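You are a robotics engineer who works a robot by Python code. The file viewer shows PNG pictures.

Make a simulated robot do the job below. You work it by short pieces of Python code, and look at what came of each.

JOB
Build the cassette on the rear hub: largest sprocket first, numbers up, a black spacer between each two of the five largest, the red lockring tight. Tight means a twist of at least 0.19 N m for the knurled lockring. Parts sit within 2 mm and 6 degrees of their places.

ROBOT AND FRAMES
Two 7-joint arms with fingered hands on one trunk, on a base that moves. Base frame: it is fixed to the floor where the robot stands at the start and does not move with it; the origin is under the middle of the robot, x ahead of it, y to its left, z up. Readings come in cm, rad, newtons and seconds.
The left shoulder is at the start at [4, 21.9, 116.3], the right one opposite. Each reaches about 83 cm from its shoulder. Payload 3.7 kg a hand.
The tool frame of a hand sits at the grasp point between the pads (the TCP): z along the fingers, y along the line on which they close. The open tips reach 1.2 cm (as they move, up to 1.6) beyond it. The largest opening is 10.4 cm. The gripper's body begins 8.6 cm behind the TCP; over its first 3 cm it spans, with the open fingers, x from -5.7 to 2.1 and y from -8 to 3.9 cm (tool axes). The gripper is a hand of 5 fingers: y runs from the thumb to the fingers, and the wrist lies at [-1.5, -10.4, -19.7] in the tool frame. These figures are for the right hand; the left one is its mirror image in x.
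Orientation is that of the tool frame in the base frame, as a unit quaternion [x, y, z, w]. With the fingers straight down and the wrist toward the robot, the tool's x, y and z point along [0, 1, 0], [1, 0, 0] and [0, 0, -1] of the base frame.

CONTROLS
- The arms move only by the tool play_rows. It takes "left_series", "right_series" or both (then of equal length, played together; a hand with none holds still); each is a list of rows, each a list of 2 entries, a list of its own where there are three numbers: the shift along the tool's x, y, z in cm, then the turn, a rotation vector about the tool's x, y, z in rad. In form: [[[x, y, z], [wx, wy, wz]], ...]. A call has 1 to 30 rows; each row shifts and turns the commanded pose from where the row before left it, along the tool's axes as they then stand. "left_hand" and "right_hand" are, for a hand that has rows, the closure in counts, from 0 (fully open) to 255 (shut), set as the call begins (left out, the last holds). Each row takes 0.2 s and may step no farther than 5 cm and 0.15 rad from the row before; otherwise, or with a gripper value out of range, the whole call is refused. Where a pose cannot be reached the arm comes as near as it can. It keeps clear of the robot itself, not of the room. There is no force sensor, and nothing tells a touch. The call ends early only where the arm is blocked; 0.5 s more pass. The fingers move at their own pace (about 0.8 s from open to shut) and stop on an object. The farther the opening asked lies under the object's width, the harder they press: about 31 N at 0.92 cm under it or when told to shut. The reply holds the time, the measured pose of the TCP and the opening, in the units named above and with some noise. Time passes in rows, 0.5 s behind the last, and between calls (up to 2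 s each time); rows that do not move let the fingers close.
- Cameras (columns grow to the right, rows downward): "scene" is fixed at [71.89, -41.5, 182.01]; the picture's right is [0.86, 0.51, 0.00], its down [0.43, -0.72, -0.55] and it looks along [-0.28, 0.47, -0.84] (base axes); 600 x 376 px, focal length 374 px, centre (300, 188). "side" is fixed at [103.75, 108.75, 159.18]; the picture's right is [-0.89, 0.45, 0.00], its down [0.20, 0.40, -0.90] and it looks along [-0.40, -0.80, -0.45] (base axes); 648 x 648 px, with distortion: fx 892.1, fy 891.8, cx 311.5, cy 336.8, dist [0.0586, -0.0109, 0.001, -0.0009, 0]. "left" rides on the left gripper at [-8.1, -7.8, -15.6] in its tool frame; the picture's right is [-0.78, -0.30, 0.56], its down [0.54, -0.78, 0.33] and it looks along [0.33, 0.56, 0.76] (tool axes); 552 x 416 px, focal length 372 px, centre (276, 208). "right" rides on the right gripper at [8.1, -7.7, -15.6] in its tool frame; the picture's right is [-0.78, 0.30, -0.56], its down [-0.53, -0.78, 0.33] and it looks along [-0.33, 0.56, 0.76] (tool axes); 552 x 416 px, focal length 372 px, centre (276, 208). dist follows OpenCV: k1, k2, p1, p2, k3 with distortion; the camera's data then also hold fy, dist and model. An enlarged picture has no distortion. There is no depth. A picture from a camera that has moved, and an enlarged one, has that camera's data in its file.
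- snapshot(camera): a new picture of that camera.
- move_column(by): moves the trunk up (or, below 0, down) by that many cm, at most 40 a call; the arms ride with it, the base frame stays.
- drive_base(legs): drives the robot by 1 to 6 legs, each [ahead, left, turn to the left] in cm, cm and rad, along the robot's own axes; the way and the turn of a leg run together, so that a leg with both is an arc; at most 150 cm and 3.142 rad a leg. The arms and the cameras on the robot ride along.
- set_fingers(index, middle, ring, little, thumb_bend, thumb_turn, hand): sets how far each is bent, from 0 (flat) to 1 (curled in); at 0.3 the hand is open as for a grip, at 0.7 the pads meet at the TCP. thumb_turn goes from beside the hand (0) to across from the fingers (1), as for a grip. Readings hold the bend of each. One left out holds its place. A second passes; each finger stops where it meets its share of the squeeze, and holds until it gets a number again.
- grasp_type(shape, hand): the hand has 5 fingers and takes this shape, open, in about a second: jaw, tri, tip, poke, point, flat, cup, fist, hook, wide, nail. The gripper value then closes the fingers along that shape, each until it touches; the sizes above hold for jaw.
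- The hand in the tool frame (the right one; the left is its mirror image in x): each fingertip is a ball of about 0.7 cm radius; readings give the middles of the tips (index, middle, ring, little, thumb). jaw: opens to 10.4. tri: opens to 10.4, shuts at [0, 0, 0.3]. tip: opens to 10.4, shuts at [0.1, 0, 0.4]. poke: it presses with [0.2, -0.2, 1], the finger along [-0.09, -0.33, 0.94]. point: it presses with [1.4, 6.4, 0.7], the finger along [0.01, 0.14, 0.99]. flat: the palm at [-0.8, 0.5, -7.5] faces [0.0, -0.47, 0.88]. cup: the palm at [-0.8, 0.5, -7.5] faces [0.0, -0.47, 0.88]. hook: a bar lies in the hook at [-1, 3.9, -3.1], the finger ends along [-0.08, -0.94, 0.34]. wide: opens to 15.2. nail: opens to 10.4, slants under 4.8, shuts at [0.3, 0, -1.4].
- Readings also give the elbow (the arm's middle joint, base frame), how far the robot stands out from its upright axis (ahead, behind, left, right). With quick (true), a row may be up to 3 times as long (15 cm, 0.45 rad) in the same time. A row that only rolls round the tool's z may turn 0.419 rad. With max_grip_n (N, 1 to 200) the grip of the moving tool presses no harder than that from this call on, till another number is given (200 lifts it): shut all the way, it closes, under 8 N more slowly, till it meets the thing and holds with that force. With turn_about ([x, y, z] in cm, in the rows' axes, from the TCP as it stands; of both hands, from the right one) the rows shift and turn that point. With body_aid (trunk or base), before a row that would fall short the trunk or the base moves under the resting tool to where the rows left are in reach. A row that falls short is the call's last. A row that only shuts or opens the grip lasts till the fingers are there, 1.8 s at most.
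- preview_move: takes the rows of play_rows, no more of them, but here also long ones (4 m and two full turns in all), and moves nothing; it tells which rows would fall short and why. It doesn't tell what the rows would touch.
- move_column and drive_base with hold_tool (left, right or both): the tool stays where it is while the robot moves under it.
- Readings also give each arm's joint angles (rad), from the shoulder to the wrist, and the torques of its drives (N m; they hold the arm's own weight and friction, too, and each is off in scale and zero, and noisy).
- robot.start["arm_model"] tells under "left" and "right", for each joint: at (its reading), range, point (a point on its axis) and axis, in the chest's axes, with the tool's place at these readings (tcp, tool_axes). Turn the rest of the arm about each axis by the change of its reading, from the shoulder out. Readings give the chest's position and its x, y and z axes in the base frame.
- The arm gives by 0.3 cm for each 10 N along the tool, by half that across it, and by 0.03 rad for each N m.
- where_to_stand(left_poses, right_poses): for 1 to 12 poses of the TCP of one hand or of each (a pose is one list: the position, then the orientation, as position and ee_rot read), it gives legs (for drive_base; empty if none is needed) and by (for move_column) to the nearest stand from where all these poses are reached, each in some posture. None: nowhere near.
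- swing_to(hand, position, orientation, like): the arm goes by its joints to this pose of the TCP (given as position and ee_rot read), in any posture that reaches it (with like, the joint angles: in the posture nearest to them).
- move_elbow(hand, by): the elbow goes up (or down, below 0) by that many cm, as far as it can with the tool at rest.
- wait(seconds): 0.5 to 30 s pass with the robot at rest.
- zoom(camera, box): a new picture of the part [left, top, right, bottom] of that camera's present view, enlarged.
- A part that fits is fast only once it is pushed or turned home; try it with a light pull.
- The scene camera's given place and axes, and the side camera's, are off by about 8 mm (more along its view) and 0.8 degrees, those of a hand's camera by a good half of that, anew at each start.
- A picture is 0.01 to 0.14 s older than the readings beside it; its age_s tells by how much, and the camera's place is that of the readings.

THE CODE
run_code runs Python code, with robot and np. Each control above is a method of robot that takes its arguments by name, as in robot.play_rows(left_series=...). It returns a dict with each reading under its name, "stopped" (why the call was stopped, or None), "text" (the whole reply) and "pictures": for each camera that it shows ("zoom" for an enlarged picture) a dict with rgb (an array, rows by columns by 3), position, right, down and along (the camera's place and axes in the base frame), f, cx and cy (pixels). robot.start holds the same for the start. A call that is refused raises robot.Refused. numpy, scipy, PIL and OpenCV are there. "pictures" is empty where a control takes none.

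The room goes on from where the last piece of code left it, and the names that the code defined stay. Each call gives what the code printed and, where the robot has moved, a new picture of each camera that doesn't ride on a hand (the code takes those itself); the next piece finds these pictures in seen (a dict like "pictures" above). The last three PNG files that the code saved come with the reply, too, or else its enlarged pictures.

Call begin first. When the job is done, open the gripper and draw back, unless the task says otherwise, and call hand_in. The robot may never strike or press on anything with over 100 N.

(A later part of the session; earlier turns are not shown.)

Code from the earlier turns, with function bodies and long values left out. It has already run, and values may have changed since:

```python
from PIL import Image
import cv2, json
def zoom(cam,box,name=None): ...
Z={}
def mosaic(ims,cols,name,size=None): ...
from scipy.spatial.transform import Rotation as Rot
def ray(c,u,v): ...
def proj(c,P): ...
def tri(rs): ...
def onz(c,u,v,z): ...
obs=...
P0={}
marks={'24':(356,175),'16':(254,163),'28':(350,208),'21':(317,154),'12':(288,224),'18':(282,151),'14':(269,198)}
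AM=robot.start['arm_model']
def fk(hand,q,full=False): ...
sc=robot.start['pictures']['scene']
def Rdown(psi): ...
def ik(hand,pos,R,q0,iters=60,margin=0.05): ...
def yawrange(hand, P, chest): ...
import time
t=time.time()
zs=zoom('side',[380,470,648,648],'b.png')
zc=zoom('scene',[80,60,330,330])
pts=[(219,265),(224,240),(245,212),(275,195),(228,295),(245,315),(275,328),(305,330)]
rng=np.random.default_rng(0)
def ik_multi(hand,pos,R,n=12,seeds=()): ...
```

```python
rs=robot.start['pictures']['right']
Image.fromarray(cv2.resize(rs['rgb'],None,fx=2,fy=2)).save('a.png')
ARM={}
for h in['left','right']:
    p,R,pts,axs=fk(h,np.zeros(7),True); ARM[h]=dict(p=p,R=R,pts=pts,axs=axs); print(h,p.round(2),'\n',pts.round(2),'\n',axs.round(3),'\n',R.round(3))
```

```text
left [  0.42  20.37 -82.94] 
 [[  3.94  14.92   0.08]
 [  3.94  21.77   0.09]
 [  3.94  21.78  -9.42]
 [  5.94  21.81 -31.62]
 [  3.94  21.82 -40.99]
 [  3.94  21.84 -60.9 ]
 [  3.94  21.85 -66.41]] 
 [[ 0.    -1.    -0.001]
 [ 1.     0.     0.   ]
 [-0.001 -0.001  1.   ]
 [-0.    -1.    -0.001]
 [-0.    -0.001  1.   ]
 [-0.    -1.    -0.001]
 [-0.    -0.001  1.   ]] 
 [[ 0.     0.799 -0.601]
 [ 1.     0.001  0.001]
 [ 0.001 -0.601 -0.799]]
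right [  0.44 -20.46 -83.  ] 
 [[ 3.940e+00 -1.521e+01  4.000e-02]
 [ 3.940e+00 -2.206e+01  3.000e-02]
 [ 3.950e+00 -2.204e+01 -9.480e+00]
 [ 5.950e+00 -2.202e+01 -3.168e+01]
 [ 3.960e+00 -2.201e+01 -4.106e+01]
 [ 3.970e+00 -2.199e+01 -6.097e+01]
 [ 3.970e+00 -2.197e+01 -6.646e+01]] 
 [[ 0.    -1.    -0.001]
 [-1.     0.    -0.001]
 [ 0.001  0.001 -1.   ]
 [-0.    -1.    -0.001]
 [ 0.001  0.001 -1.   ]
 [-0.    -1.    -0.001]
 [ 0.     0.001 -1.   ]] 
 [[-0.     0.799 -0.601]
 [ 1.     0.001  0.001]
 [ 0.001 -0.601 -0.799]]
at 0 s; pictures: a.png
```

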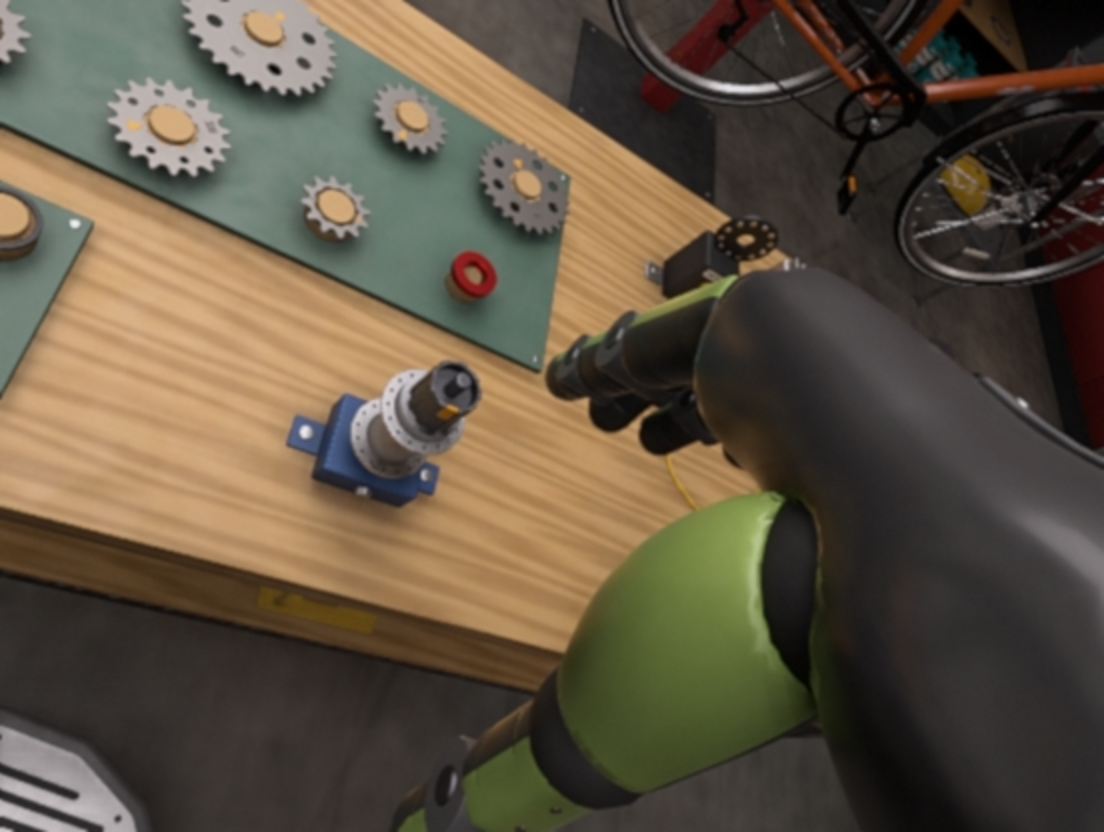

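```python
for z in [15,20,25,30,40,45,50]:
    print(z,onz(rs,0,286,z).round(1),onz(rs,265,345,z).round(1),'|',onz(zs,0,480,z).round(1),onz(zs,205,648,z).round(1))
print(onz(rs,0,255,85.7),onz(rs,280,326,85.7))
def rotv(ax,ang):
    return Rot.from_rotvec(np.outer(np.atleast_1d(ang),ax)).as_matrix()
def ika(hand,pos,R,nphi=72):
    A=ARM[hand];S=A['pts'][1];E=A['pts'][3];W=A['pts'][5]
    sg=1 if hand=='left' else -1
    Rw=R@A['R'].T
    Wt=pos+Rw@(W-A['p'])
    d=np.linalg.norm(Wt-S)
    a=np.linalg.norm(E-S);b=np.linalg.norm(W-E)
    c=(d*d-a*a-b*b)/(2*a*b)
    if abs(c)>1: return np.zeros((0,7)),np.zeros((0,3)),np.zeros(0)
    off=np.arcsin(2/a)+np.arcsin(2/b)
    q4=np.arccos(c)+off
    R4=rotv([0,-1,0],q4)[0]
    W4=E+R4@(W-E)
    u=(W4-S)/np.linalg.norm(W4-S);v=(Wt-S)/d
    ax=np.cross(u,v);s=np.linalg.norm(ax)
    R0=rotv(ax/s,np.arctan2(s,u@v))[0]
    Rs=rotv(v,np.arange(nphi)*2*np.pi/nphi)@R0
    # shoulder: Ry(-q1) Rx(sg q2) Rz(sg q3)
    e=Rot.from_matrix(Rs).as_euler('YXZ')
    e2=np.stack([e[:,0]+np.pi,np.pi-e[:,1],e[:,2]+np.pi],1)
    Rr=np.transpose(Rs@R4,(0,2,1))@Rw
    w=Rot.from_matrix(Rr).as_euler('ZYZ')
    w2=np.stack([w[:,0]+np.pi,-w[:,1],w[:,2]+np.pi],1)
    Q=[];El=[]
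    el=S+Rs@(E-S)
    for ee in(e,e2):
        for ww in(w,w2):
            Q.append(np.stack([-ee[:,0],sg*ee[:,1],sg*ee[:,2],np.full(nphi,q4),sg*ww[:,0],-ww[:,1],sg*ww[:,2]],1));El.append(el)
    Q=np.concatenate(Q);El=np.concatenate(El)
    Q=(Q+np.pi)%(2*np.pi)-np.pi
    rg=np.array(AM[hand]['range'])
    mg=np.minimum(Q-rg[:,0],rg[:,1]-Q).min(1)
    ok=mg>0
    return Q[ok],El[ok],mg[ok]
import warnings; warnings.filterwarnings('ignore')
for h in['left','right']:
    Q,El,mg=ika(h,np.array(AM[h]['tcp']),np.array(AM[h]['tool_axes']).T)
    i=np.argmin(np.abs(Q-AM[h]['at']).sum(1));print(Q[i].round(2),AM[h]['at'],fk(h,Q[i])[0])
def tochest(B,P,psi):
    x,y,hd,z=B;Rz=Rot.from_rotvec([0,0,hd]).as_matrix()
    return Rz.T@(np.array(P)-[x,y,z]),Rz.T@Rdown(np.radians(psi))
def feas(hand,B,P,psis,wsign,mm=0.12):
    s=''
    for psi in psis:
        Q,El,mg=ika(hand,*tochest(B,P,psi),36)
        ok=(mg>mm)&(Q[:,5]*wsign>0)&(Q[:,3]>0.45)
        s+='#' if ok.any() else '.'
    return s
psis=np.arange(-180,181,15)
for B in [(12,0,0.22,110),(13,2,0.4,108),(13,2,0.4,100)]:
    print(B)
    for hand,ws in[('right',1),('left',-1)]:
        for k in ['hubtop','28','24','21','18','16','14','12','lock','s1','s3']:
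            f=feas(hand,B,P0[k]+[0,0,1 if k=='hubtop' else 0],psis,ws);g=feas(hand,B,P0[k]+[0,0,1 if k=='hubtop' else 0],psis,-ws)
            print(hand,'%7s'%k,f[:12]+'|'+f[12:],'   ',g[:12]+'|'+g[12:])
```

```text
15 [38.1 16.  15. ] [ 56.2 -64.5  15. ] | [ 21.5 -21.4  15. ] [16.1  3.4 15. ]
20 [37.4 15.5 20. ] [ 54.8 -61.7  20. ] | [ 24.4 -16.9  20. ] [19.2  7.1 20. ]
25 [36.7 15.  25. ] [ 53.3 -58.8  25. ] | [ 27.2 -12.4  25. ] [22.2 10.7 25. ]
30 [36.  14.5 30. ] [ 51.9 -56.   30. ] | [30.1 -7.9 30. ] [25.2 14.4 30. ]
40 [34.6 13.4 40. ] [ 49.  -50.3  40. ] | [35.8  1.2 40. ] [31.3 21.7 40. ]
45 [33.9 12.9 45. ] [ 47.6 -47.5  45. ] | [38.6  5.7 45. ] [34.4 25.4 45. ]
50 [33.3 12.4 50. ] [ 46.1 -44.7  50. ] | [41.5 10.2 50. ] [37.4 29.  50. ]
[31.14371611 10.69944375 85.7       ] [ 39.47568947 -26.00979322  85.7       ]
[ 0.18  2.02  0.55  2.06  1.94 -1.42  0.68] [0.16895, 2.00905, 0.56077, 2.06071, 1.93278, -1.42716, 0.68487] [34.70916093 31.61690712  6.3769235 ]
[ 2.34  0.48 -1.32  2.18 -1.3   1.75 -1.39] [2.3431, 0.47595, -1.33169, 2.18358, -1.30324, 1.74463, -1.39557] [28.9734388  -4.77164985  3.67269974]
(12, 0, 0.22, 110)
right  hubtop ###########.|.....########     #####.#####.|.....########
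right      28 ...........#|#######......     ...........#|#######......
right      24 .......#####|#######......     .......#####|#######......
right      21 ............|.............     ............|.............
right      18 .........###|###########..     .........###|###########..
right      16 ........####|#######......     ........####|#######......
right      14 ............|.####.###....     ............|.########....
right      12 ##..########|#############     ##....######|#############
right    lock ############|#############     ##...#######|#############
right      s1 ###.........|.############     ###.........|.############
right      s3 ............|..#########..     ............|..#########..
left  hubtop ############|###.........#     ############|###.........#
left      28 .......#####|######.......     .......#####|######.......
left      24 ............|.............     ............|.............
left      21 .......#####|########.....     .......#####|########.....
left      18 ############|#########...#     ############|#############
left      16 ........####|###..........     ........##.#|###..........
left      14 ############|#########...#     ##########.#|#############
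left      12 ...#########|#######......     ...#########|#######......
left    lock .....#######|##...........     .....#######|##...........
left      s1 ########....|.......######     ########....|.....########
left      s3 ###########.|....###...###     ###########.|....#########
(13, 2, 0.4, 108)
right  hubtop #########...|.......######     ######..#...|.......######
right      28 ........####|#########....     ........####|#########....
right      24 ....########|#########....     ....########|#########....
right      21 ............|#######......     ............|#######......
right      18 ###..#######|#############     ###....#####|#############
right      16 ......######|##########...     ......######|##########...
right      14 ..........##|###########..     ..........##|###########..
right      12 ############|#####.#######     ####...#####|#############
right    lock ############|#############     ####...#####|#############
right      s1 ########.###|#############     ########...#|#############
right      s3 ##..........|#############     ##..........|#############
left  hubtop ...#########|#............     ...#########|#............
left      28 ........####|####.........     ........####|####.........
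left      24 ............|.............     ............|.............
left      21 ........####|#######......     ........###.|#######......
left      18 ...#########|########.....     ...#########|########.....
left      16 ............|.............     ............|.............
left      14 ..##########|##########...     ..##########|###########..
left      12 .....#######|####.........     .....#######|####.........
left    lock ........###.|.............     .........##.|.............
left      s1 #########...|....###.#####     ########....|....#########
left      s3 ############|#.######..###     ############|#.###########
(13, 2, 0.4, 100)
right  hubtop ##.......###|....#########     #........###|....#########
right      28 ........####|#########....     ........####|#########....
right      24 .....#######|#########....     ......######|#########....
right      21 ............|#######......     ............|#######......
right      18 #.....######|#############     #.....######|#############
right      16 .......#####|####.####....     .......#####|#########....
right      14 ..........##|###########..     ..........##|###########..
right      12 ##.#########|#####.#######     ##....######|#############
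right    lock #.....######|#############     #.....######|#############
right      s1 #######.####|#############     #######...##|#############
right      s3 ##.........#|#############     ##.........#|#############
left  hubtop ....########|##...........     ....########|##...........
left      28 .........###|####.........     .........###|####.........
left      24 ............|.............     ............|.............
left      21 ........####|#######......     ........###.|#######......
left      18 ...#########|#######......     ...#########|#######......
left      16 ............|.............     ............|.............
left      14 ...#########|##########...     ...#######.#|##########...
left      12 .....#######|####.........     .....#######|####.........
left    lock ........###.|.............     ..........#.|.............
left      s1 #########...|....#########     #########...|....#########
left      s3 ############|#########..##     ############|#############
at 0 s; pictures: none, as the robot has not moved
```

```python
need={'28':-165,'24':148,'21':102,'18':53,'16':8,'14':-41,'12':-85}
def bestm(hand,B,P,psi,wsign):
    Q,El,mg=ika(hand,*tochest(B,P,psi),36)
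    sg=1 if hand=='left' else -1
    ok=(Q[:,5]*wsign>0)&(Q[:,3]>0.55)&((sg*El[:,1]>26)|(El[:,0]>26))&(El[:,2]+B[3]>102)
    if not ok.any(): return -1,None,None
    i=np.argmax(np.where(ok,mg,-1));return mg[i],Q[i],El[i]
psis=np.arange(-180,180,10)
t=time.time()
for B in [(10,0,0.22,112),(12,0,0.3,112),(12,0,0.45,112),(12,0,0.45,105),(10,2,0.55,110),(8,2,0.6,112)]:
    print(B)
    for k in ['hubtop','28','24','21','18','16','14','12','lock','s2']:
        m=[bestm('right',B,P0[k]+[0,0,1 if k=='hubtop' else 0],p,1)[0] for p in psis]
        m2=[bestm('left',B,P0[k]+[0,0,1 if k=='hubtop' else 0],p,-1)[0] for p in psis]
        f=''.join('.' if x<0 else str(min(9,int(x*10))) for x in m);g=''.join('.' if x<0 else str(min(9,int(x*10))) for x in m2)
        print('%7s'%k,f[:9],f[9:18]+'|'+f[18:27],f[27:],'    ',g[:9],g[9:18]+'|'+g[18:27],g[27:])
print(time.time()-t)
```

```text
(10, 0, 0.22, 112)
 hubtop 433232223 333322110|0...00011 234456554      012234455 566555544|32211000. ........0
     28 ......... .......12|33444114. .........      ......... ...567777|76655432. .........
     24 ......... ..4455667|775302466 .........      ......... .........|......... .........
     21 ......... .........|......... .........      ......... ...689999|998866554 4........
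     18 ......... ...011233|445566511 465543...      ...223456 789987766|666655444 332210...
     16 ......... ....34556|777520347 5........      ......... .....3333|3221..... .........
     14 ......... .........|011223311 221......      111223345 678987766|555554443 3322100.0
     12 ......111 223344455|666666312 468875432      ......345 667777776|655433221 00.......
   lock 111111122 223344545|555552024 687755432      ......... 223333333|2210..... .........
     s2 0........ .........|.00112333 321233211      344455544 322100...|.......00 ..0122334
(12, 0, 0.3, 112)
 hubtop 443333332 33321100.|.......00 122344555      001223344 555554433|221100... .........
     28 ......... .....1234|456663024 5........      ......... ...556666|66554321. .........
     24 ......... 233445667|776411358 86.......      ......... .........|......... .........
     21 ......... .........|..01120.. .........      ......... ...689999|998776654 4........
     18 ......... 001122234|456667641 24666543.      ..1233456 789987766|666655443 3221100..
     16 ......... ..3344556|767641135 875......      ......... .....2332|2210..... .........
     14 ......... ........0|122334430 33322....      012223445 678987765|555555444 3332110.0
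     12 322111122 222344445|555555411 358876553      ......234 556666666|554332210 0........
   lock 222211222 223334444|434443024 588765443      ......... 122333322|1100..... .........
     s2 100...... .........|.00122334 441233322      444555444 322100...|.......00 ..0122333
(12, 0, 0.45, 112)
 hubtop 443322222 322100...|......... 011223344      ...001223 333333322|1100..... .........
     28 ......... ....34456|677774113 687......      ......... .....3344|433211... .........
     24 .......12 233344566|677522257 8764.....      ......... .........|......... .........
     21 ......... .........|233444113 .........      ......... .....6677|766655432 .........
     18 322111111 122233444|556666641 146787654      ......345 567777777|766554332 11100....
     16 ......... 223334456|667752025 78764....      ......... .........|......... .........
     14 ......... .....0122|334556652 2355442..      ......345 578999877|766655444 43332110.
     12 433222222 333334444|443344421 357877654      ........1 234444444|3322100.. .........
   lock 322221222 222333333|222333123 578765543      ......... ..0011100|0........ .........
     s2 3221100.. .......00|111233444 552245544      444455655 44322100.|.....0011 00.012334
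(12, 0, 0.45, 105)
 hubtop 322221211 122211000|......001 122334443      ....01223 334443332|2110..... .........
     28 ......... ....33455|667864113 577......      ......... .....3444|433211... .........
     24 .......11 222334455|676412246 7654.....      ......... .........|......... .........
     21 ......... .........|233444113 .........      ......... .....6677|766655432 .........
     18 321000000 122233344|556666640 145777554      ......245 567777877|766544332 1100.....
     16 ......... 122333446|677741024 68654....      ......... .........|......... .........
     14 ......... .....0112|334556641 2355443..      ......234 567899877|666665544 33321100.
     12 322211111 222333444|443344411 356766544      ........1 234444444|3322100.. .........
   lock 221111112 222223333|222333134 567654433      ......... ..0011100|0........ .........
     s2 3221100.. ......000|112234444 543445544      333344555 44322100.|......011 10.001223
(10, 2, 0.55, 110)
 hubtop 432222112 22100....|........0 011223344      .......01 112222110|0........ .........
     28 ......... ..2334455|667764113 5776.....      ......... ........0|00....... .........
     24 ......322 223334457|676433357 7754.....      ......... .........|......... .........
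     21 ......... .......23|456665203 55.......      ......... .......34|443322... .........
     18 332211112 222333344|555555540 135787654      ......... 234555555|544332110 .........
     16 ........1 222333446|667741125 78764....      ......... .........|......... .........
     14 ......... ..0112334|456677752 13577654.      ........3 566778888|877665443 22110....
     12 332222222 223333333|333333402 357776654      ......... .01122222|1100..... .........
   lock 222111122 221222322|222233245 677655433      ......... .........|......... .........
     s2 554332111 100001112|223433333 342235766      434445566 654332110|000011222 110001223
(8, 2, 0.6, 112)
 hubtop 433222211 11100....|........0 012233344      ........0 011111100|......... .........
     28 ......... ...334556|667764014 6875.....      ......... .........|......... .........
     24 .......33 233344566|676334468 765......      ......... .........|......... .........
     21 ......... .......34|566774113 6........      ......... .........|......... .........
     18 332111111 223333444|555555540 246887654      ......... .12344444|4332210.. .........
     16 ........2 223334456|667642236 8865.....      ......... .........|......... .........
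     14 ......... ..1123344|556677752 13577764.      ......... .34566777|666554332 210......
     12 322222222 222233334|333334313 367876554      ......... ...001110|00....... .........
   lock 222211111 112223332|223332356 687754433      ......... .........|......... .........
     s2 655433221 111111222|333433333 342146777      344445567 765543322|111122332 111000123
6.738662958145142
at 0 s; pictures: none, as the robot has not moved
```

```python
for B in [(14,-10,0,112),(14,-10,0,120),(15,-6,0.1,112),(15,-6,0.1,122),(13,-4,0.15,116),(10,0,0.22,122)]:
    print(B)
    for k in ['hubtop','28','24','21','18','16','14','12','lock','s2','s4']:
        m=[bestm('right',B,P0[k]+[0,0,1 if k=='hubtop' else 0],p,1)[0] for p in psis]
        m2=[bestm('left',B,P0[k]+[0,0,1 if k=='hubtop' else 0],p,-1)[0] for p in psis]
        f=''.join('.' if x<0 else str(min(9,int(x*10))) for x in m);g=''.join('.' if x<0 else str(min(9,int(x*10))) for x in m2)
        print('%7s'%k,f[:9],f[9:18]+'|'+f[18:27],f[27:],'    ',g[:9],g[9:18]+'|'+g[18:27],g[27:])
```

```text
(14, -10, 0, 112)
 hubtop 432211111 111222333|322222232 345676654      334455543 321100000|011223110 .01122222
     28 ......... .........|......... .........      ........4 567899998|887765544 32221....
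     24 ......... .....1233|44540144. .........      ......... .56777777|6655432.. .........
     21 ......... .........|......... .........      ......... .46789999|988876554 333223...
     18 ......... .........|...000000 0........      222334556 787655433|322333333 3210..012
     16 ......... .........|0112101.. .........      ......... 678999999|886655443 32.......
     14 ......... .........|......... .........      223223345 567876654|433333332 222110011
     12 ......... ......011|223344313 3332.....      233345567 887655444|334443333 2110.0122
   lock ........0 011223345|566774124 666543...      122345678 998776665|665544433 22100.001
     s2 ......... .........|......... .........      333444433 3221100..|......... ...001122
     s4 ......... .........|......000 .00......      233345555 44322100.|.......00 0..011223
(14, -10, 0, 120)
 hubtop 433222111 111122233|222112222 235677655      455665443 221000..0|00112110. 011233344
     28 ......... .........|......... .........      ......... 678999999|998775554 4333.....
     24 ......... ......123|4444024.. .........      ......... ..6677776|665443... .........
     21 ......... .........|......... .........      ......... ..6799999|999987665 44432....
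     18 ......... .........|....000.0 .........      334445667 888765544|333344433 2100..012
     16 ......... .........|001110... .........      ......... 579999999|987665544 3........
     14 ......... .........|......... .........      233344556 678987665|444444443 332100112
     12 ......... ......001|223344302 3321.....      334456678 988765544|444544332 110..0122
   lock ......... 011223344|555665214 665543...      .23456678 999877666|665454433 2110.....
     s2 ......... .........|......... .........      334444444 433221100|......... ..0112232
     s4 ......... .........|......000 00.......      344456665 544322110|0....0011 0..012333
(15, -6, 0.1, 112)
 hubtop 544333332 223323321|100000112 234456665      334456654 432211111|223333210 .00112222
     28 ......... .........|.001110.. .........      ........4 578999999|887665544 3221.....
     24 ......... ..2334556|777521357 6........      ......... ..3455554|43321.... .........
     21 ......... .........|......... .........      ......... 456789999|888766554 333221...
     18 ......... ........0|012233321 23210....      223344566 787655433|333334333 2110.0012
     16 ......... .....1223|445541144 3........      ......... 567888888|876654432 .........
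     14 ......... .........|......... .........      122333455 677766544|333333333 22210.001
     12 ......... .00112233|455666512 46654432.      223445667 887665544|445544443 211000012
   lock 211111112 233344455|555555213 578775443      ...234566 777887776|654432221 100......
     s2 ......... .........|........0 00.0.....      333333332 22100....|......... ...001222
     s4 ......... .........|..0011222 1122110..      344455554 4322100..|......000 ..0012333
(15, -6, 0.1, 122)
 hubtop 654443332 222233221|000000011 023455666      445576554 322111111|12232100. 012222334
     28 ......... .........|..0010... .........      ......... 578999999|998766554 443......
     24 ......... ...234556|567522466 .........      ......... ...344444|3321..... .........
     21 ......... .........|......... .........      ......... .57899999|999977655 44433....
     18 ......... ........0|012223321 2221.....      334455677 898766554|444444433 2100..012
     16 ......... ......123|344541244 .........      ......... .67788887|77665443. .........
     14 ......... .........|......... .........      233445566 779877655|444444444 32110.001
     12 ......... ..0112233|444556532 4655432..      334456779 998776655|555544432 1100.0112
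   lock 32.111122 233344555|444456313 688876543      ....34556 677777776|654432211 10.......
     s2 ......... .........|......000 0000.....      444444443 33221100.|......... .01122333
     s4 ......... .........|.00112222 2122100..      444566665 544322110|000000110 ..0122334
(13, -4, 0.15, 116)
 hubtop 544433333 334432211|00...0011 133455666      334556765 543322222|333322110 ..0111122
     28 ......... .........|0122211.. .........      ......... .57899999|988765544 3........
     24 ......... ..3445666|767411467 5........      ......... .....2222|21....... .........
     21 ......... .........|......... .........      ......... ..6899999|999876554 4333.....
     18 ......... ......001|223344421 34332....      223344567 788776554|444544343 22100.011
     16 ......... .....2334|556640245 .........      ......... ..5566666|6554332.. .........
     14 ......... .........|....00000 0........      123234556 678877655|444444433 332100.01
     12 ........0 011123344|566667412 46765543.      ..2345667 899877666|666554433 22110....
   lock 221112222 233334455|555564113 688865533      ......344 556666655|543321100 .........
     s2 ......... .........|....00011 1101100..      334444433 322100...|......... .01122233
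     s4 ......... .........|011223334 213332100      444556665 543321100|000001110 ...012334
(10, 0, 0.22, 122)
 hubtop 454433333 333321100|......010 233455655      112234455 566554443|3211100.. .......00
     28 ......... ........1|2334402.. .........      ......... ....56666|6655432.. .........
     24 ......... ...556666|66631467. .........      ......... .........|......... .........
     21 ......... .........|......... .........      ......... ....68999|999887665 4........
     18 ......... ...001233|445556521 45543....      .....4567 899998877|777654443 332210...
     16 ......... .....3455|667632465 .........      ......... ......232|22....... .........
     14 ......... .........|.01122211 21.......      012234456 789998877|666655444 3322100.0
     12 ........2 223334555|544456402 5887765..      .......34 566777766|655433211 0........
   lock 222222222 334344454|444564035 798765443      ......... .23333332|2110..... .........
     s2 0........ .........|001122333 321332210      455566655 443221100|....00000 001123444
     s4 10....... ....00011|233344455 324554332      444566778 765543322|222233321 0..012234
at 0 s; pictures: none, as the robot has not moved
```

```python
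S={'r':robot.start}
def upd(r):
    if 'left_position' in r: S['r']=r
    if r.get('stopped'): print('STOPPED:',r['stopped'])
    return r
def pose(h='left',r=None):
    r=r or S['r']; return np.array(r[h+'_position'],float),Rot.from_quat(r[h+'_ee_rot']).as_matrix()
def yaw(R): return np.degrees(np.arctan2(R[1,1],R[0,1]))
def rows_between(p0,R0,p1,R1,step=2.0,rstep=0.1,n=None,rv=None):
    if rv is None: rv=Rot.from_matrix(R1@R0.T).as_rotvec()
    if n is None: n=int(max(1,np.ceil(np.linalg.norm(p1-p0)/step),np.ceil(np.linalg.norm(rv)/rstep)))
    rows=[];R=R0.copy();dR=Rot.from_rotvec(rv/n).as_matrix()
    for i in range(n):
        rows.append([[float(x) for x in R.T@(p1-p0)/n],[float(x) for x in R.T@rv/n]]);R=dR@R
    return rows
def play(rows,h='left',grip=None,**kw):
    for i in range(0,len(rows),30):
        a={h+'_series':rows[i:i+30]}
        if grip is not None: a[h+'_hand']=int(grip)
        r=upd(robot.play_rows(**a,**kw))
        if r.get('stopped'): break
    return r
ZR=[[0,0,0],[0,0,0]]
def show(h='left'):
    r=S['r'];p,R=pose(h)
    print(h,'p',p.round(2),'yaw %.2f'%yaw(R),'z',R[:,2].round(4),'w',r[h+'_width'],'q',np.round(r[h+'_joint angles'],2),'elb',np.round(r[h+'_elbow'],0))
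def quat(R): return [float(x) for x in Rot.from_matrix(R).as_quat()]
r=upd(robot.swing_to(hand='right',position=[24,-36,122],orientation=quat(Rdown(np.radians(0)))));print(r['text'])
print({k:v for k,v in r.items() if k not in('text','pictures')})
for shape in ['tri','wide','nail','tip','jaw']:
    r=upd(robot.grasp_type(shape=shape,hand='left'));print(shape,r['left_width'],r['left_fingertips'],r['left_bend'])
    for g in [60,120,160,200]:
        r=play([ZR]*2,grip=g);print('  ',g,r['left_width'],r['left_fingertips'],r['left_bend'])
print(r['text'],r['pictures'].keys())
```

```text
clock: 4.0
left_position: [34.65, 31.8, 122.54]
left_ee_rot: [0.706, 0.708, -0.001, 0.0]
left_width: 10.37
left_shape: jaw
left_bend: [0.3, 0.3, 0.3, 0.3, 0.3, 0.97]
left_fingertips: [[-0.62, 5.81, 0.25], [1.07, 5.9, 0.39], [2.83, 5.93, -0.02], [4.31, 5.72, -1.9], [-0.04, -5.91, 0.24]]
left_joint angles: [0.169, 2.009, 0.562, 2.058, 1.934, -1.428, 0.682]
left_joint torques: [4.74, 9.58, 3.34, -3.29, -0.71, 0.5, 0.09]
left_elbow: [3.36, 50.33, 130.84]
right_position: [23.95, -35.9, 122.05]
right_ee_rot: [0.706, 0.708, 0.002, -0.001]
right_width: 10.39
right_shape: jaw
right_bend: [0.3, 0.3, 0.3, 0.3, 0.3, 0.97]
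right_fingertips: [[0.56, 5.83, 0.31], [-1.15, 5.88, 0.38], [-2.79, 5.94, 0.05], [-4.34, 5.62, -1.91], [-0.03, -5.93, 0.22]]
right_joint angles: [1.042, 1.957, -0.061, 2.196, -1.07, 1.635, -2.59]
right_joint torques: [0.1, 3.41, 1.8, -5.67, -0.39, -0.5, 0.06]
right_elbow: [-5.57, -51.07, 124.0]
trunk travel left (down, up): [-40.0, 7.1]
robot x, y, heading: [-0.09, 0.2, 0.001]
stands out: [42.3, 34.5, 57.9, 59.1]
chest position: [0.04, -0.11, 116.19]
chest axes: [[1.0, 0.0, 0.0006], [0.0, 1.0, 0.0002], [-0.0006, -0.0002, 1.0]]
{'stopped': None, 'clock': 4.0, 'left_position': [34.65, 31.8, 122.54], 'left_ee_rot': [0.706, 0.708, -0.001, 0.0], 'left_width': 10.37, 'left_shape': 'jaw', 'left_bend': [0.3, 0.3, 0.3, 0.3, 0.3, 0.97], 'left_fingertips': [[-0.62, 5.81, 0.25], [1.07, 5.9, 0.39], [2.83, 5.93, -0.02], [4.31, 5.72, -1.9], [-0.04, -5.91, 0.24]], 'left_joint angles': [0.169, 2.009, 0.562, 2.058, 1.934, -1.428, 0.682], 'left_joint torques': [4.74, 9.58, 3.34, -3.29, -0.71, 0.5, 0.09], 'left_elbow': [3.36, 50.33, 130.84], 'right_position': [23.95, -35.9, 122.05], 'right_ee_rot': [0.706, 0.708, 0.002, -0.001], 'right_width': 10.39, 'right_shape': 'jaw', 'right_bend': [0.3, 0.3, 0.3, 0.3, 0.3, 0.97], 'right_fingertips': [[0.56, 5.83, 0.31], [-1.15, 5.88, 0.38], [-2.79, 5.94, 0.05], [-4.34, 5.62, -1.91], [-0.03, -5.93, 0.22]], 'right_joint angles': [1.042, 1.957, -0.061, 2.196, -1.07, 1.635, -2.59], 'right_joint torques': [0.1, 3.41, 1.8, -5.67, -0.39, -0.5, 0.06], 'right_elbow': [-5.57, -51.07, 124.0], 'trunk travel left (down, up)': [-40.0, 7.1], 'robot x, y, heading': [-0.09, 0.2, 0.001], 'stands out': [42.3, 34.5, 57.9, 59.1], 'chest position': [0.04, -0.11, 116.19], 'chest axes': [[1.0, 0.0, 0.0006], [0.0, 1.0, 0.0002], [-0.0006, -0.0002, 1.0]]}
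tri 10.19 [[-0.9, 5.86, 0.27], [0.93, 5.95, 0.33], [2.52, -0.73, -5.19], [3.65, -0.85, -5.61], [-0.04, -5.91, 0.24]] [0.31, 0.3, 0.93, 0.92, 0.3, 0.97]
   60 7.97 [[-0.9, 4.6, 0.35], [0.89, 4.68, 0.38], [2.55, -0.73, -5.55], [3.7, -0.73, -6.27], [0.01, -4.69, 0.32]] [0.39, 0.4, 0.95, 0.96, 0.39, 0.99]
   120 5.33 [[-0.89, 3.42, 0.43], [0.87, 3.48, 0.49], [2.51, -0.77, -5.57], [3.54, -0.81, -6.29], [0.0, -3.47, 0.33]] [0.49, 0.49, 0.95, 0.96, 0.5, 1.0]
   160 3.88 [[-0.97, 2.6, 0.44], [0.9, 2.55, 0.46], [2.46, -0.75, -5.57], [3.67, -0.77, -6.15], [-0.04, -2.7, 0.27]] [0.55, 0.55, 0.95, 0.96, 0.54, 1.0]
   200 2.21 [[-0.9, 1.79, 0.36], [0.97, 1.82, 0.35], [2.51, -0.73, -5.63], [3.6, -0.81, -6.19], [0.04, -1.74, 0.29]] [0.61, 0.62, 0.95, 0.96, 0.62, 1.0]
wide 14.92 [[-0.6, 8.19, -1.29], [1.14, 8.22, -1.23], [3.01, 7.86, -1.3], [4.59, 6.82, -2.74], [0.0, -8.2, -1.33]] [0.15, 0.17, 0.17, 0.15, 0.0, 1.0]
   60 11.44 [[-0.6, 6.37, -0.03], [1.08, 6.55, 0.15], [2.71, 6.58, -0.32], [4.28, 6.31, -2.24], [0.02, -6.61, -0.12]] [0.27, 0.27, 0.26, 0.23, 0.15, 0.97]
   120 8.15 [[-0.65, 4.79, 0.4], [1.07, 4.68, 0.39], [2.67, 4.76, -0.01], [4.23, 4.91, -1.53], [0.01, -4.61, 0.38]] [0.39, 0.39, 0.39, 0.39, 0.38, 0.99]
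   160 5.56 [[-0.58, 3.49, 0.4], [1.14, 3.52, 0.35], [2.74, 3.56, 0.01], [4.11, 3.72, -1.23], [-0.03, -3.56, 0.37]] [0.48, 0.49, 0.48, 0.48, 0.5, 1.0]
   200 3.27 [[-0.54, 2.35, 0.39], [1.09, 2.35, 0.41], [2.65, 2.41, 0.04], [4.2, 2.53, -1.22], [0.01, -2.33, 0.33]] [0.58, 0.58, 0.57, 0.57, 0.58, 1.0]
nail 9.68 [[-0.13, 5.61, 0.26], [0.89, -0.46, -4.34], [2.46, -0.83, -5.08], [3.72, -0.88, -5.8], [-0.03, -5.79, 0.25]] [0.32, 0.91, 0.92, 0.93, 0.33, 1.0]
   60 7.7 [[0.03, 4.66, 0.46], [0.88, -0.46, -4.63], [2.48, -0.67, -5.58], [3.66, -0.8, -6.13], [0.06, -4.7, 0.34]] [0.39, 0.93, 0.95, 0.96, 0.42, 0.99]
   120 5.51 [[0.02, 3.46, -0.93], [0.9, -0.39, -4.73], [2.48, -0.67, -5.58], [3.66, -0.8, -6.13], [-0.04, -3.53, -1.01]] [0.55, 0.93, 0.95, 0.96, 0.38, 1.0]
   160 3.85 [[-0.08, 2.7, -1.41], [0.93, -0.47, -4.74], [2.48, -0.67, -5.58], [3.56, -0.76, -6.15], [-0.14, -2.64, -1.53]] [0.65, 0.93, 0.95, 0.96, 0.44, 1.0]
   200 2.27 [[-0.19, 1.94, -1.51], [0.93, -0.47, -4.74], [2.6, -0.66, -5.49], [3.7, -0.89, -6.11], [-0.18, -1.89, -1.55]] [0.72, 0.93, 0.95, 0.96, 0.5, 1.0]
tip 9.34 [[-0.02, 5.64, 0.33], [0.93, -0.47, -4.74], [2.6, -0.66, -5.49], [3.7, -0.89, -6.11], [-0.13, -5.8, 0.17]] [0.32, 0.93, 0.95, 0.96, 0.32, 0.98]
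   60 8.08 [[-0.1, 4.64, 0.42], [0.92, -0.38, -4.88], [2.6, -0.66, -5.49], [3.61, -0.78, -6.17], [-0.02, -4.63, 0.3]] [0.39, 0.93, 0.95, 0.96, 0.39, 0.99]
   120 5.43 [[0.0, 3.42, 0.41], [0.81, -0.46, -4.77], [2.6, -0.66, -5.49], [3.52, -0.8, -6.11], [-0.03, -3.5, 0.3]] [0.48, 0.93, 0.95, 0.96, 0.49, 1.0]
   160 3.97 [[0.03, 2.71, 0.37], [0.81, -0.46, -4.77], [2.48, -0.69, -5.59], [3.53, -0.79, -6.12], [0.04, -2.66, 0.27]] [0.55, 0.93, 0.95, 0.96, 0.54, 1.0]
   200 2.15 [[-0.03, 1.77, 0.43], [0.81, -0.46, -4.77], [2.48, -0.69, -5.59], [3.53, -0.79, -6.12], [-0.07, -1.85, 0.3]] [0.61, 0.93, 0.95, 0.96, 0.62, 1.0]
jaw 9.66 [[-0.51, 5.41, 0.36], [1.11, 5.42, 0.49], [2.8, 5.26, 0.22], [4.25, 4.79, -1.56], [0.0, -5.86, 0.21]] [0.33, 0.34, 0.35, 0.41, 0.33, 0.98]
   60 7.83 [[-0.63, 4.64, 0.34], [1.12, 4.6, 0.47], [2.72, 4.78, 0.03], [4.25, 4.86, -1.51], [0.02, -4.71, 0.26]] [0.4, 0.4, 0.39, 0.39, 0.4, 0.99]
   120 5.42 [[-0.6, 3.42, 0.42], [1.09, 3.51, 0.39], [2.74, 3.57, 0.07], [4.29, 3.72, -1.19], [0.01, -3.45, 0.29]] [0.49, 0.49, 0.49, 0.49, 0.5, 1.0]
   160 3.85 [[-0.61, 2.65, 0.43], [1.1, 2.66, 0.43], [2.7, 2.68, -0.04], [4.3, 2.9, -1.22], [-0.02, -2.68, 0.25]] [0.56, 0.55, 0.55, 0.55, 0.55, 1.0]
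   200 2.01 [[-0.65, 1.79, 0.36], [1.07, 1.83, 0.43], [2.7, 1.88, -0.01], [4.31, 2.08, -1.19], [0.02, -1.93, 0.31]] [0.61, 0.61, 0.61, 0.61, 0.63, 1.0]
clock: 38.0
left_position: [34.65, 31.8, 122.54]
left_ee_rot: [0.706, 0.708, -0.001, 0.0]
left_width: 2.01
left_shape: jaw
left_bend: [0.61, 0.61, 0.61, 0.61, 0.63, 1.0]
left_fingertips: [[-0.65, 1.79, 0.36], [1.07, 1.83, 0.43], [2.7, 1.88, -0.01], [4.31, 2.08, -1.19], [0.02, -1.93, 0.31]]
left_joint angles: [0.168, 2.009, 0.562, 2.058, 1.934, -1.428, 0.682]
left_joint torques: [4.65, 9.32, 3.37, -3.21, -0.7, 0.47, 0.08]
left_elbow: [3.36, 50.33, 130.84]
right_position: [23.94, -35.9, 122.05]
right_ee_rot: [0.706, 0.708, 0.002, -0.001]
right_width: 10.39
right_shape: jaw
right_bend: [0.3, 0.3, 0.3, 0.3, 0.3, 0.97]
right_fingertips: [[0.56, 5.83, 0.31], [-1.15, 5.88, 0.38], [-2.79, 5.94, 0.05], [-4.34, 5.62, -1.91], [-0.03, -5.93, 0.22]]
right_joint angles: [1.042, 1.957, -0.061, 2.196, -1.07, 1.635, -2.59]
right_joint torques: [0.35, 2.95, 1.83, -5.25, -0.43, -0.41, 0.01]
right_elbow: [-5.57, -51.07, 124.0]
left joints allow a turn about the tool's z of: [2.269, -1.745]
trunk travel left (down, up): [-40.0, 7.1]
robot x, y, heading: [-0.09, 0.2, 0.001]
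stands out: [40.3, 34.5, 57.9, 59.1]
chest position: [0.04, -0.11, 116.19]
chest axes: [[1.0, 0.0, 0.0006], [0.0, 1.0, 0.0001], [-0.0006, -0.0001, 1.0]] dict_keys([])
at 38 s; pictures: scene, side
```

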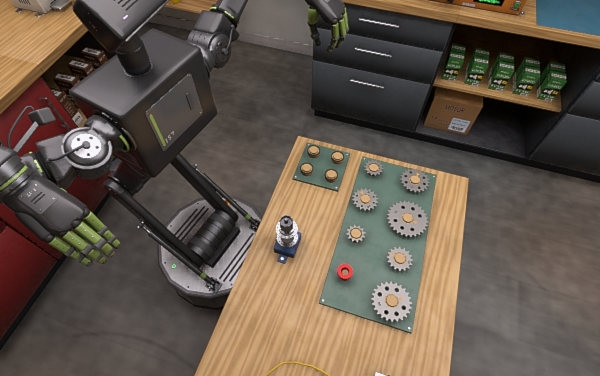

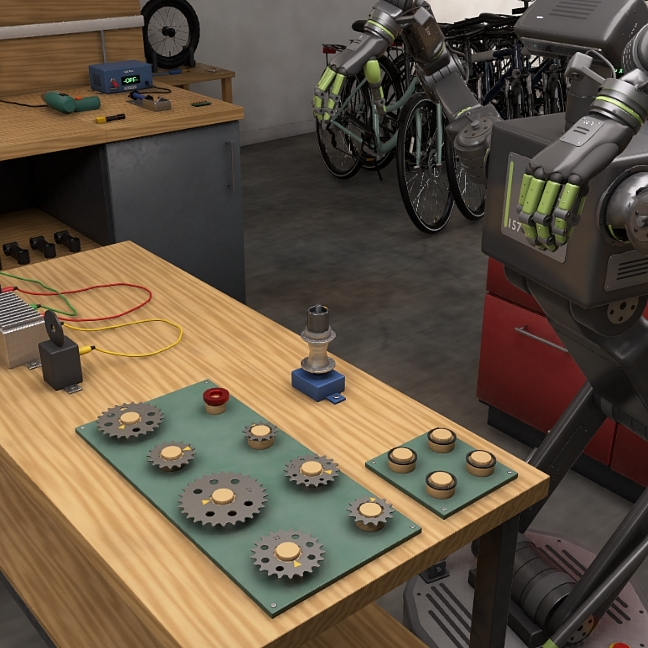

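```python
z1=zoom('scene',[60,40,280,300],'a.png'); z2=zoom('side',[448,90,648,420],'b.png')
```

```text
at 38 s; pictures: a.png, b.png
```

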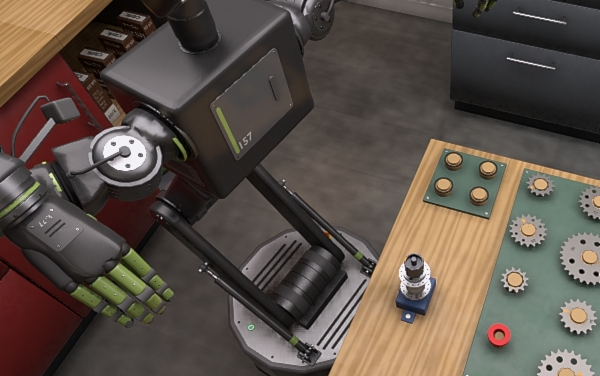

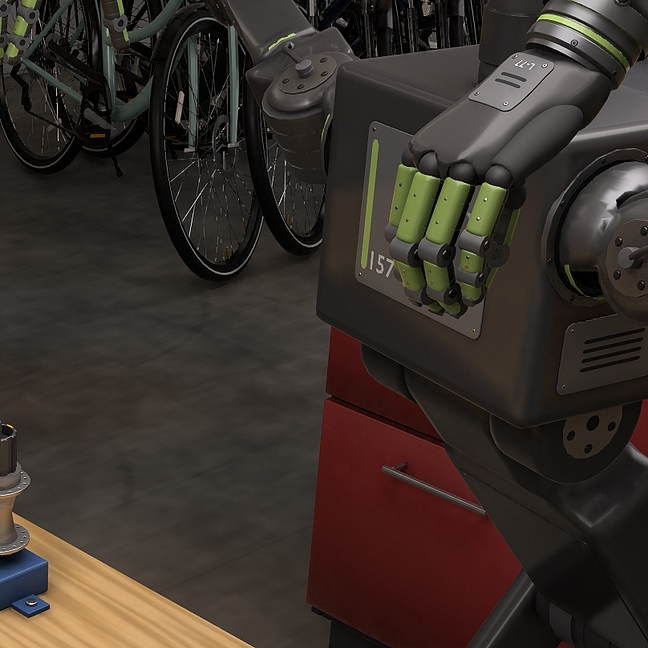

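```python
print(tri([ray(z1,222,198),ray(z2,318,315)]),tri([ray(z1,313,104),ray(z2,523,428)]))
print(onz(z1,318,358,26),onz(z1,305,366,26))
```

```text
(array([  9.12350846, -12.72793239, 100.89205367]), [0.502, 0.502]) (array([  9.05117599,  14.58103776, 100.86676829]), [0.262, 0.262])
[ 16.39714406 -14.9515306   26.        ] [ 14.60279571 -18.78606051  26.        ]
at 38 s; pictures: none, as the robot has not moved
```

```python
r=play([ZR]*2,grip=0)
r=upd(robot.drive_base(legs=[[0,-7.5,0],[13.5,0,0],[0,0,0.08]]));print(r['text'])
```

```text
clock: 46.3
left_position: [45.87, 26.92, 122.61]
left_ee_rot: [0.679, 0.734, -0.001, 0.001]
left_width: 9.51
left_shape: jaw
left_bend: [0.32, 0.3, 0.3, 0.3, 0.34, 0.97]
left_fingertips: [[-0.55, 5.7, 0.29], [1.12, 5.95, 0.44], [2.79, 5.94, -0.04], [4.32, 5.67, -1.91], [-0.02, -5.98, 0.13]]
left_joint angles: [0.166, 2.011, 0.562, 2.056, 1.934, -1.426, 0.682]
left_joint torques: [5.07, 9.31, 3.42, -3.21, -0.72, 0.46, 0.1]
left_elbow: [13.16, 42.85, 130.89]
right_position: [40.4, -41.32, 122.03]
right_ee_rot: [0.678, 0.735, 0.001, -0.001]
right_width: 10.39
right_shape: jaw
right_bend: [0.3, 0.3, 0.3, 0.3, 0.3, 0.97]
right_fingertips: [[0.56, 5.83, 0.31], [-1.15, 5.88, 0.38], [-2.79, 5.94, 0.05], [-4.34, 5.62, -1.91], [-0.03, -5.93, 0.22]]
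right_joint angles: [1.038, 1.957, -0.058, 2.196, -1.07, 1.634, -2.59]
right_joint torques: [0.78, 3.34, 1.8, -5.1, -0.44, -0.45, 0.05]
right_elbow: [12.53, -58.99, 124.1]
trunk travel left (down, up): [-40.0, 7.2]
robot x, y, heading: [13.77, -7.16, 0.077]
stands out: [42.3, 34.6, 57.9, 59.1]
chest position: [13.6, -7.5, 116.15]
chest axes: [[0.997, 0.0776, 0.0011], [-0.0776, 0.997, 0.0002], [-0.001, -0.0003, 1.0]]
at 46 s; pictures: scene, side
```

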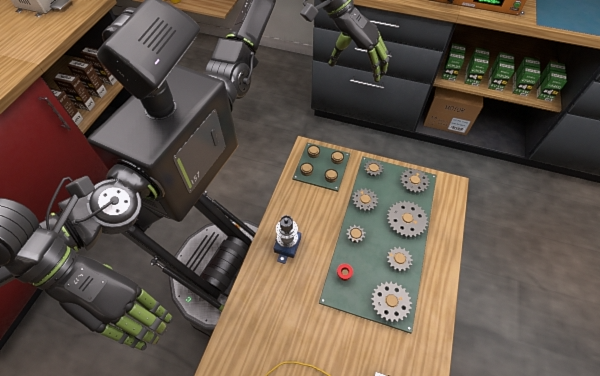

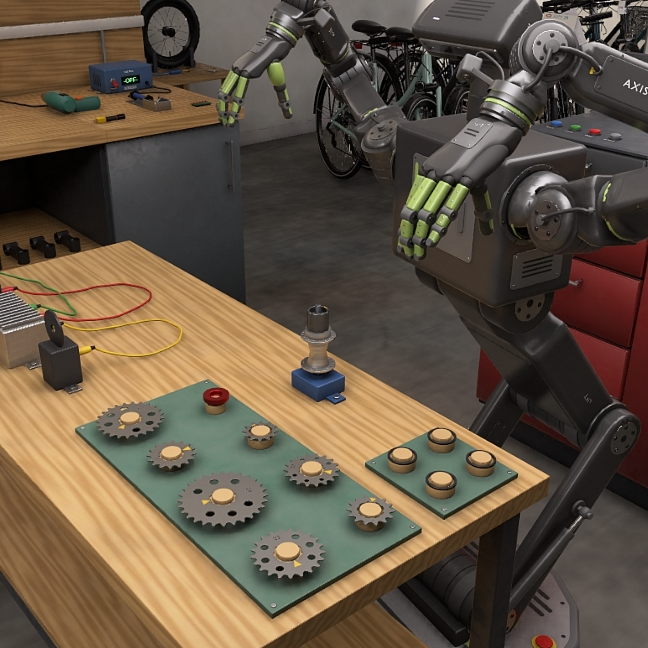

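```python
def goto(P,R=None,psi=None,h='left',step=3.0,rstep=0.12,grip=None,turn=None,pre=True,**kw):
    p0,R0=pose(h)
    if R is None: R=Rdown(np.radians(psi)) if psi is not None else R0
    rv=None
    if turn is not None:  # explicit yaw change in degrees, then residual
        Rt=Rot.from_rotvec([0,0,np.radians(turn)]).as_matrix()
        res=Rot.from_matrix(R@(Rt@R0).T).as_rotvec()
        rv=np.array([0,0,np.radians(turn)+res[2]])
    rows=rows_between(p0,R0,np.array(P,float),R,step,rstep,rv=rv)
    r=play(rows,h,grip,**kw)
    p,Rm=pose(h)
    e=np.linalg.norm(p-P);a=np.linalg.norm(Rot.from_matrix(R@Rm.T).as_rotvec())
    if e>0.5 or a>0.04: print('goto off by',round(e,2),round(a,3)); print(r['text'][:300])
    return r
def snap(cam,name=None):
    r=robot.snapshot(camera=cam);upd(r);c=r['pictures'][cam]
    if name: Image.fromarray(c['rgb']).save(name)
    return c
r=upd(robot.grasp_type(shape='tri',hand='left'))
print(robot.preview_move(left_series=rows_between(*pose(),np.array([62,22,104.]),Rdown(0),4,0.12))['text'])
goto([62,22,104],psi=0);show()
r=robot.snapshot(camera='left');print(r.keys(),r['text']);c=r['pictures']['left'];Image.fromarray(c['rgb']).save('a.png')
print({a:b for a,b in c.items() if a!='rgb'})
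r=robot.zoom(camera='left',box=[250,100,342,170]);print(r.keys());print({a:b for a,b in r['pictures']['zoom'].items() if a!='rgb'})
Image.fromarray(r['pictures']['zoom']['rgb']).save('b.png')
```

```text
every row is in reach
left fingertips at the last pose, as now bent (base frame): [[67.8, 21.2, 103.7], [67.9, 23.0, 103.5], [61.2, 24.5, 108.9], [61.2, 25.6, 109.8], [56.0, 22.0, 103.8]]
left p [ 62.12  21.88 103.85] yaw -0.00 z [ 0.0014  0.0042 -1.    ] w 9.51 q [-0.6   2.33  0.53  1.96  1.52 -0.71  0.97] elb [ 28.  38. 134.]
dict_keys(['stopped', 'text', 'taken', 'pictures']) taken
{'position': array([ 54.31,  13.78, 119.23]), 'right': array([-0.2968, -0.7741, -0.5591]), 'down': array([-0.7754,  0.5371, -0.332 ]), 'along': array([ 0.5574,  0.335 , -0.7597]), 'f': 372.5, 'cx': 276.0, 'cy': 208.0, 'age_s': 0.12}
dict_keys(['stopped', 'text', '5.94 times; it has an f, cx and cy of its own', 'pictures'])
{'position': array([ 54.3 ,  13.78, 119.23]), 'right': array([-0.2968, -0.7741, -0.5591]), 'down': array([-0.7754,  0.537 , -0.332 ]), 'along': array([ 0.5574,  0.335 , -0.7597]), 'f': 2213.7, 'cx': 157.1, 'cy': 641.8, 'age_s': 0.104}
at 53 s; pictures: scene, side, a.png, b.png
```

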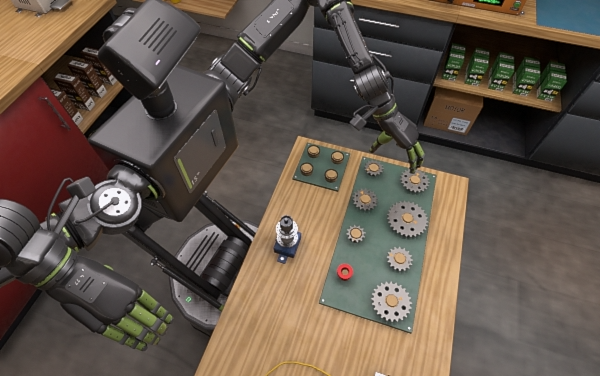

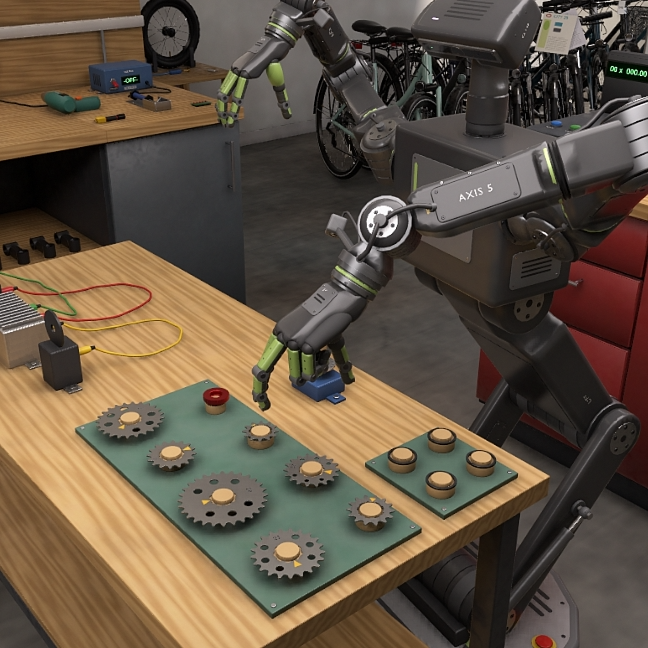

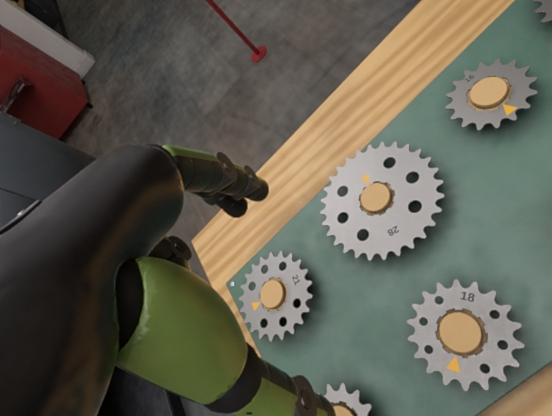

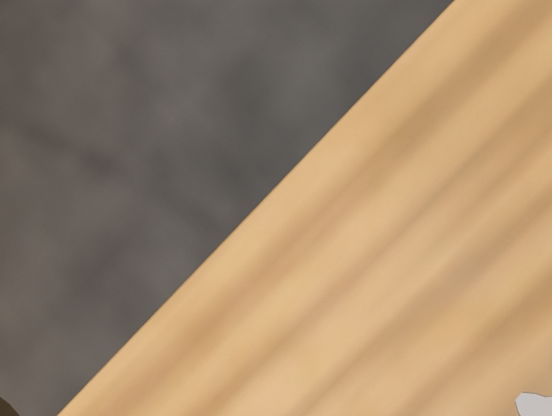

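```python
from scipy import ndimage as ndi
T0={}
for k,m in marks.items():
    c=Z['scene',k]; zc=P0[k][2]-(0.0 if k in('12','14') else 0.35)
    d=onz(c,*m,zc)-onz(c,*obs[k][1],P0[k][2]); T0[k]=P0[k]+d
CAL={k:np.zeros(6) for k in['left','right','side','scene']}
def corr(c,cam,d=None):
    d=CAL[cam] if d is None else d
    R=np.stack([c['right'],c['down'],c['along']],1); U,_,Vt=np.linalg.svd(R);R=U@Vt
    R2=R@Rot.from_rotvec(d[3:6]).as_matrix()
    o=dict(c);o['position']=np.array(c['position'])+R@d[:3];o['right'],o['down'],o['along']=R2.T
    return o
SIZE={'left':(552,416),'right':(552,416),'side':(648,648),'scene':(600,376)}
def zoomat(cam,P,base,mag=6,name=None):
    W,H=SIZE[cam];u,v=proj(corr(base,cam),P)
    w,h=W/mag/2,H/mag/2
    if not(0<u<W and 0<v<H): return None
    u=np.clip(u,w+1,W-w-1);v=np.clip(v,h+1,H-h-1)
    return zoom(cam,[round(u-w),round(v-h),round(u+w),round(v+h)],name)
def yellow(c,uv,rad):
    im=c['rgb'].astype(float);R,G,B=im[...,0],im[...,1],im[...,2]
    y=ndi.gaussian_filter((R+G)/2-B,0.8)
    H,W=y.shape;yy,xx=np.mgrid[:H,:W];win=np.hypot(xx-uv[0],yy-uv[1])<rad
    if not win.any(): return None
    pk=y[win].max()
    if pk<95: return None
    seed=np.unravel_index(np.argmax(np.where(win,y,-1)),y.shape)
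    lab,n=ndi.label(y>0.8*pk);m=lab==lab[seed]
    fg=np.median(y[m]);m2=ndi.binary_dilation(m,iterations=2)
    a=np.clip((y/fg-0.15)/0.7,0,1)*m2
    if m[0].any() or m[-1].any() or m[:,0].any() or m[:,-1].any(): return None
    return np.array([(a*xx).sum()/a.sum()+0.5,(a*yy).sum()/a.sum()+0.5]),a.sum(),pk
def crop(c,uv,s=60,mark=True):
    im=c['rgb'].copy()
    if mark: cv2.circle(im,(int(round(uv[0]-.5)),int(round(uv[1]-.5))),2,(255,0,0),-1)
    im=np.pad(im,((s,s),(s,s),(0,0)));u,v=int(uv[0])+s,int(uv[1])+s
    return im[v-s:v+s,u-s:u+s]
OB=[]
def grab(cam,tag):
    base=snap(cam);ims=[]
    for k,P in T0.items():
        z=zoomat(cam,P,base)
        if z is None: continue
        uv=proj(corr(z,cam),P);dist=np.linalg.norm(P-z['position'])
        o=yellow(z,uv,z['f']/dist*1.3)
        if o is None: continue
        OB.append(dict(cam=cam,tag=tag,k=k,c=z,uv=o[0],area=o[1]*(dist/z['f'])**2));
        im=crop(z,o[0]).copy();cv2.putText(im,'%d %s'%(len(OB)-1,k),(2,12),0,0.45,(0,0,255),1);ims.append(im)
    return ims
ims=grab('left',0)+grab('side',0)+grab('scene',0)
mosaic(ims,7,'a.png')
for o in OB: print(o['cam'],o['k'],(o['uv']-proj(o['c'],T0[o['k']])).round(1),round(o['area'],2))
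```

```text
left 16 [45.2 -5.5] 0.77
left 28 [28. -2.] 0.48
left 21 [27.4 -0.9] 0.45
left 18 [33.8 -2.5] 0.85
side 24 [12.6  0.6] 0.31
side 16 [13.2 -5.2] 0.31
side 28 [12.3 -0.2] 0.34
side 21 [14.8 -1. ] 0.39
side 12 [14.2 -2.5] 0.06
side 18 [12.5 -6.7] 0.31
side 14 [15.9 -0.7] 0.19
scene 24 [8.6 5.1] 0.57
scene 16 [5.3 5.8] 0.49
scene 28 [6.3 3.9] 0.47
scene 21 [2.9 3.9] 0.45
scene 12 [6.2 6.2] 0.1
scene 18 [6.4 4.5] 0.42
scene 14 [4.5 4.6] 0.24
at 57 s; pictures: a.png
```

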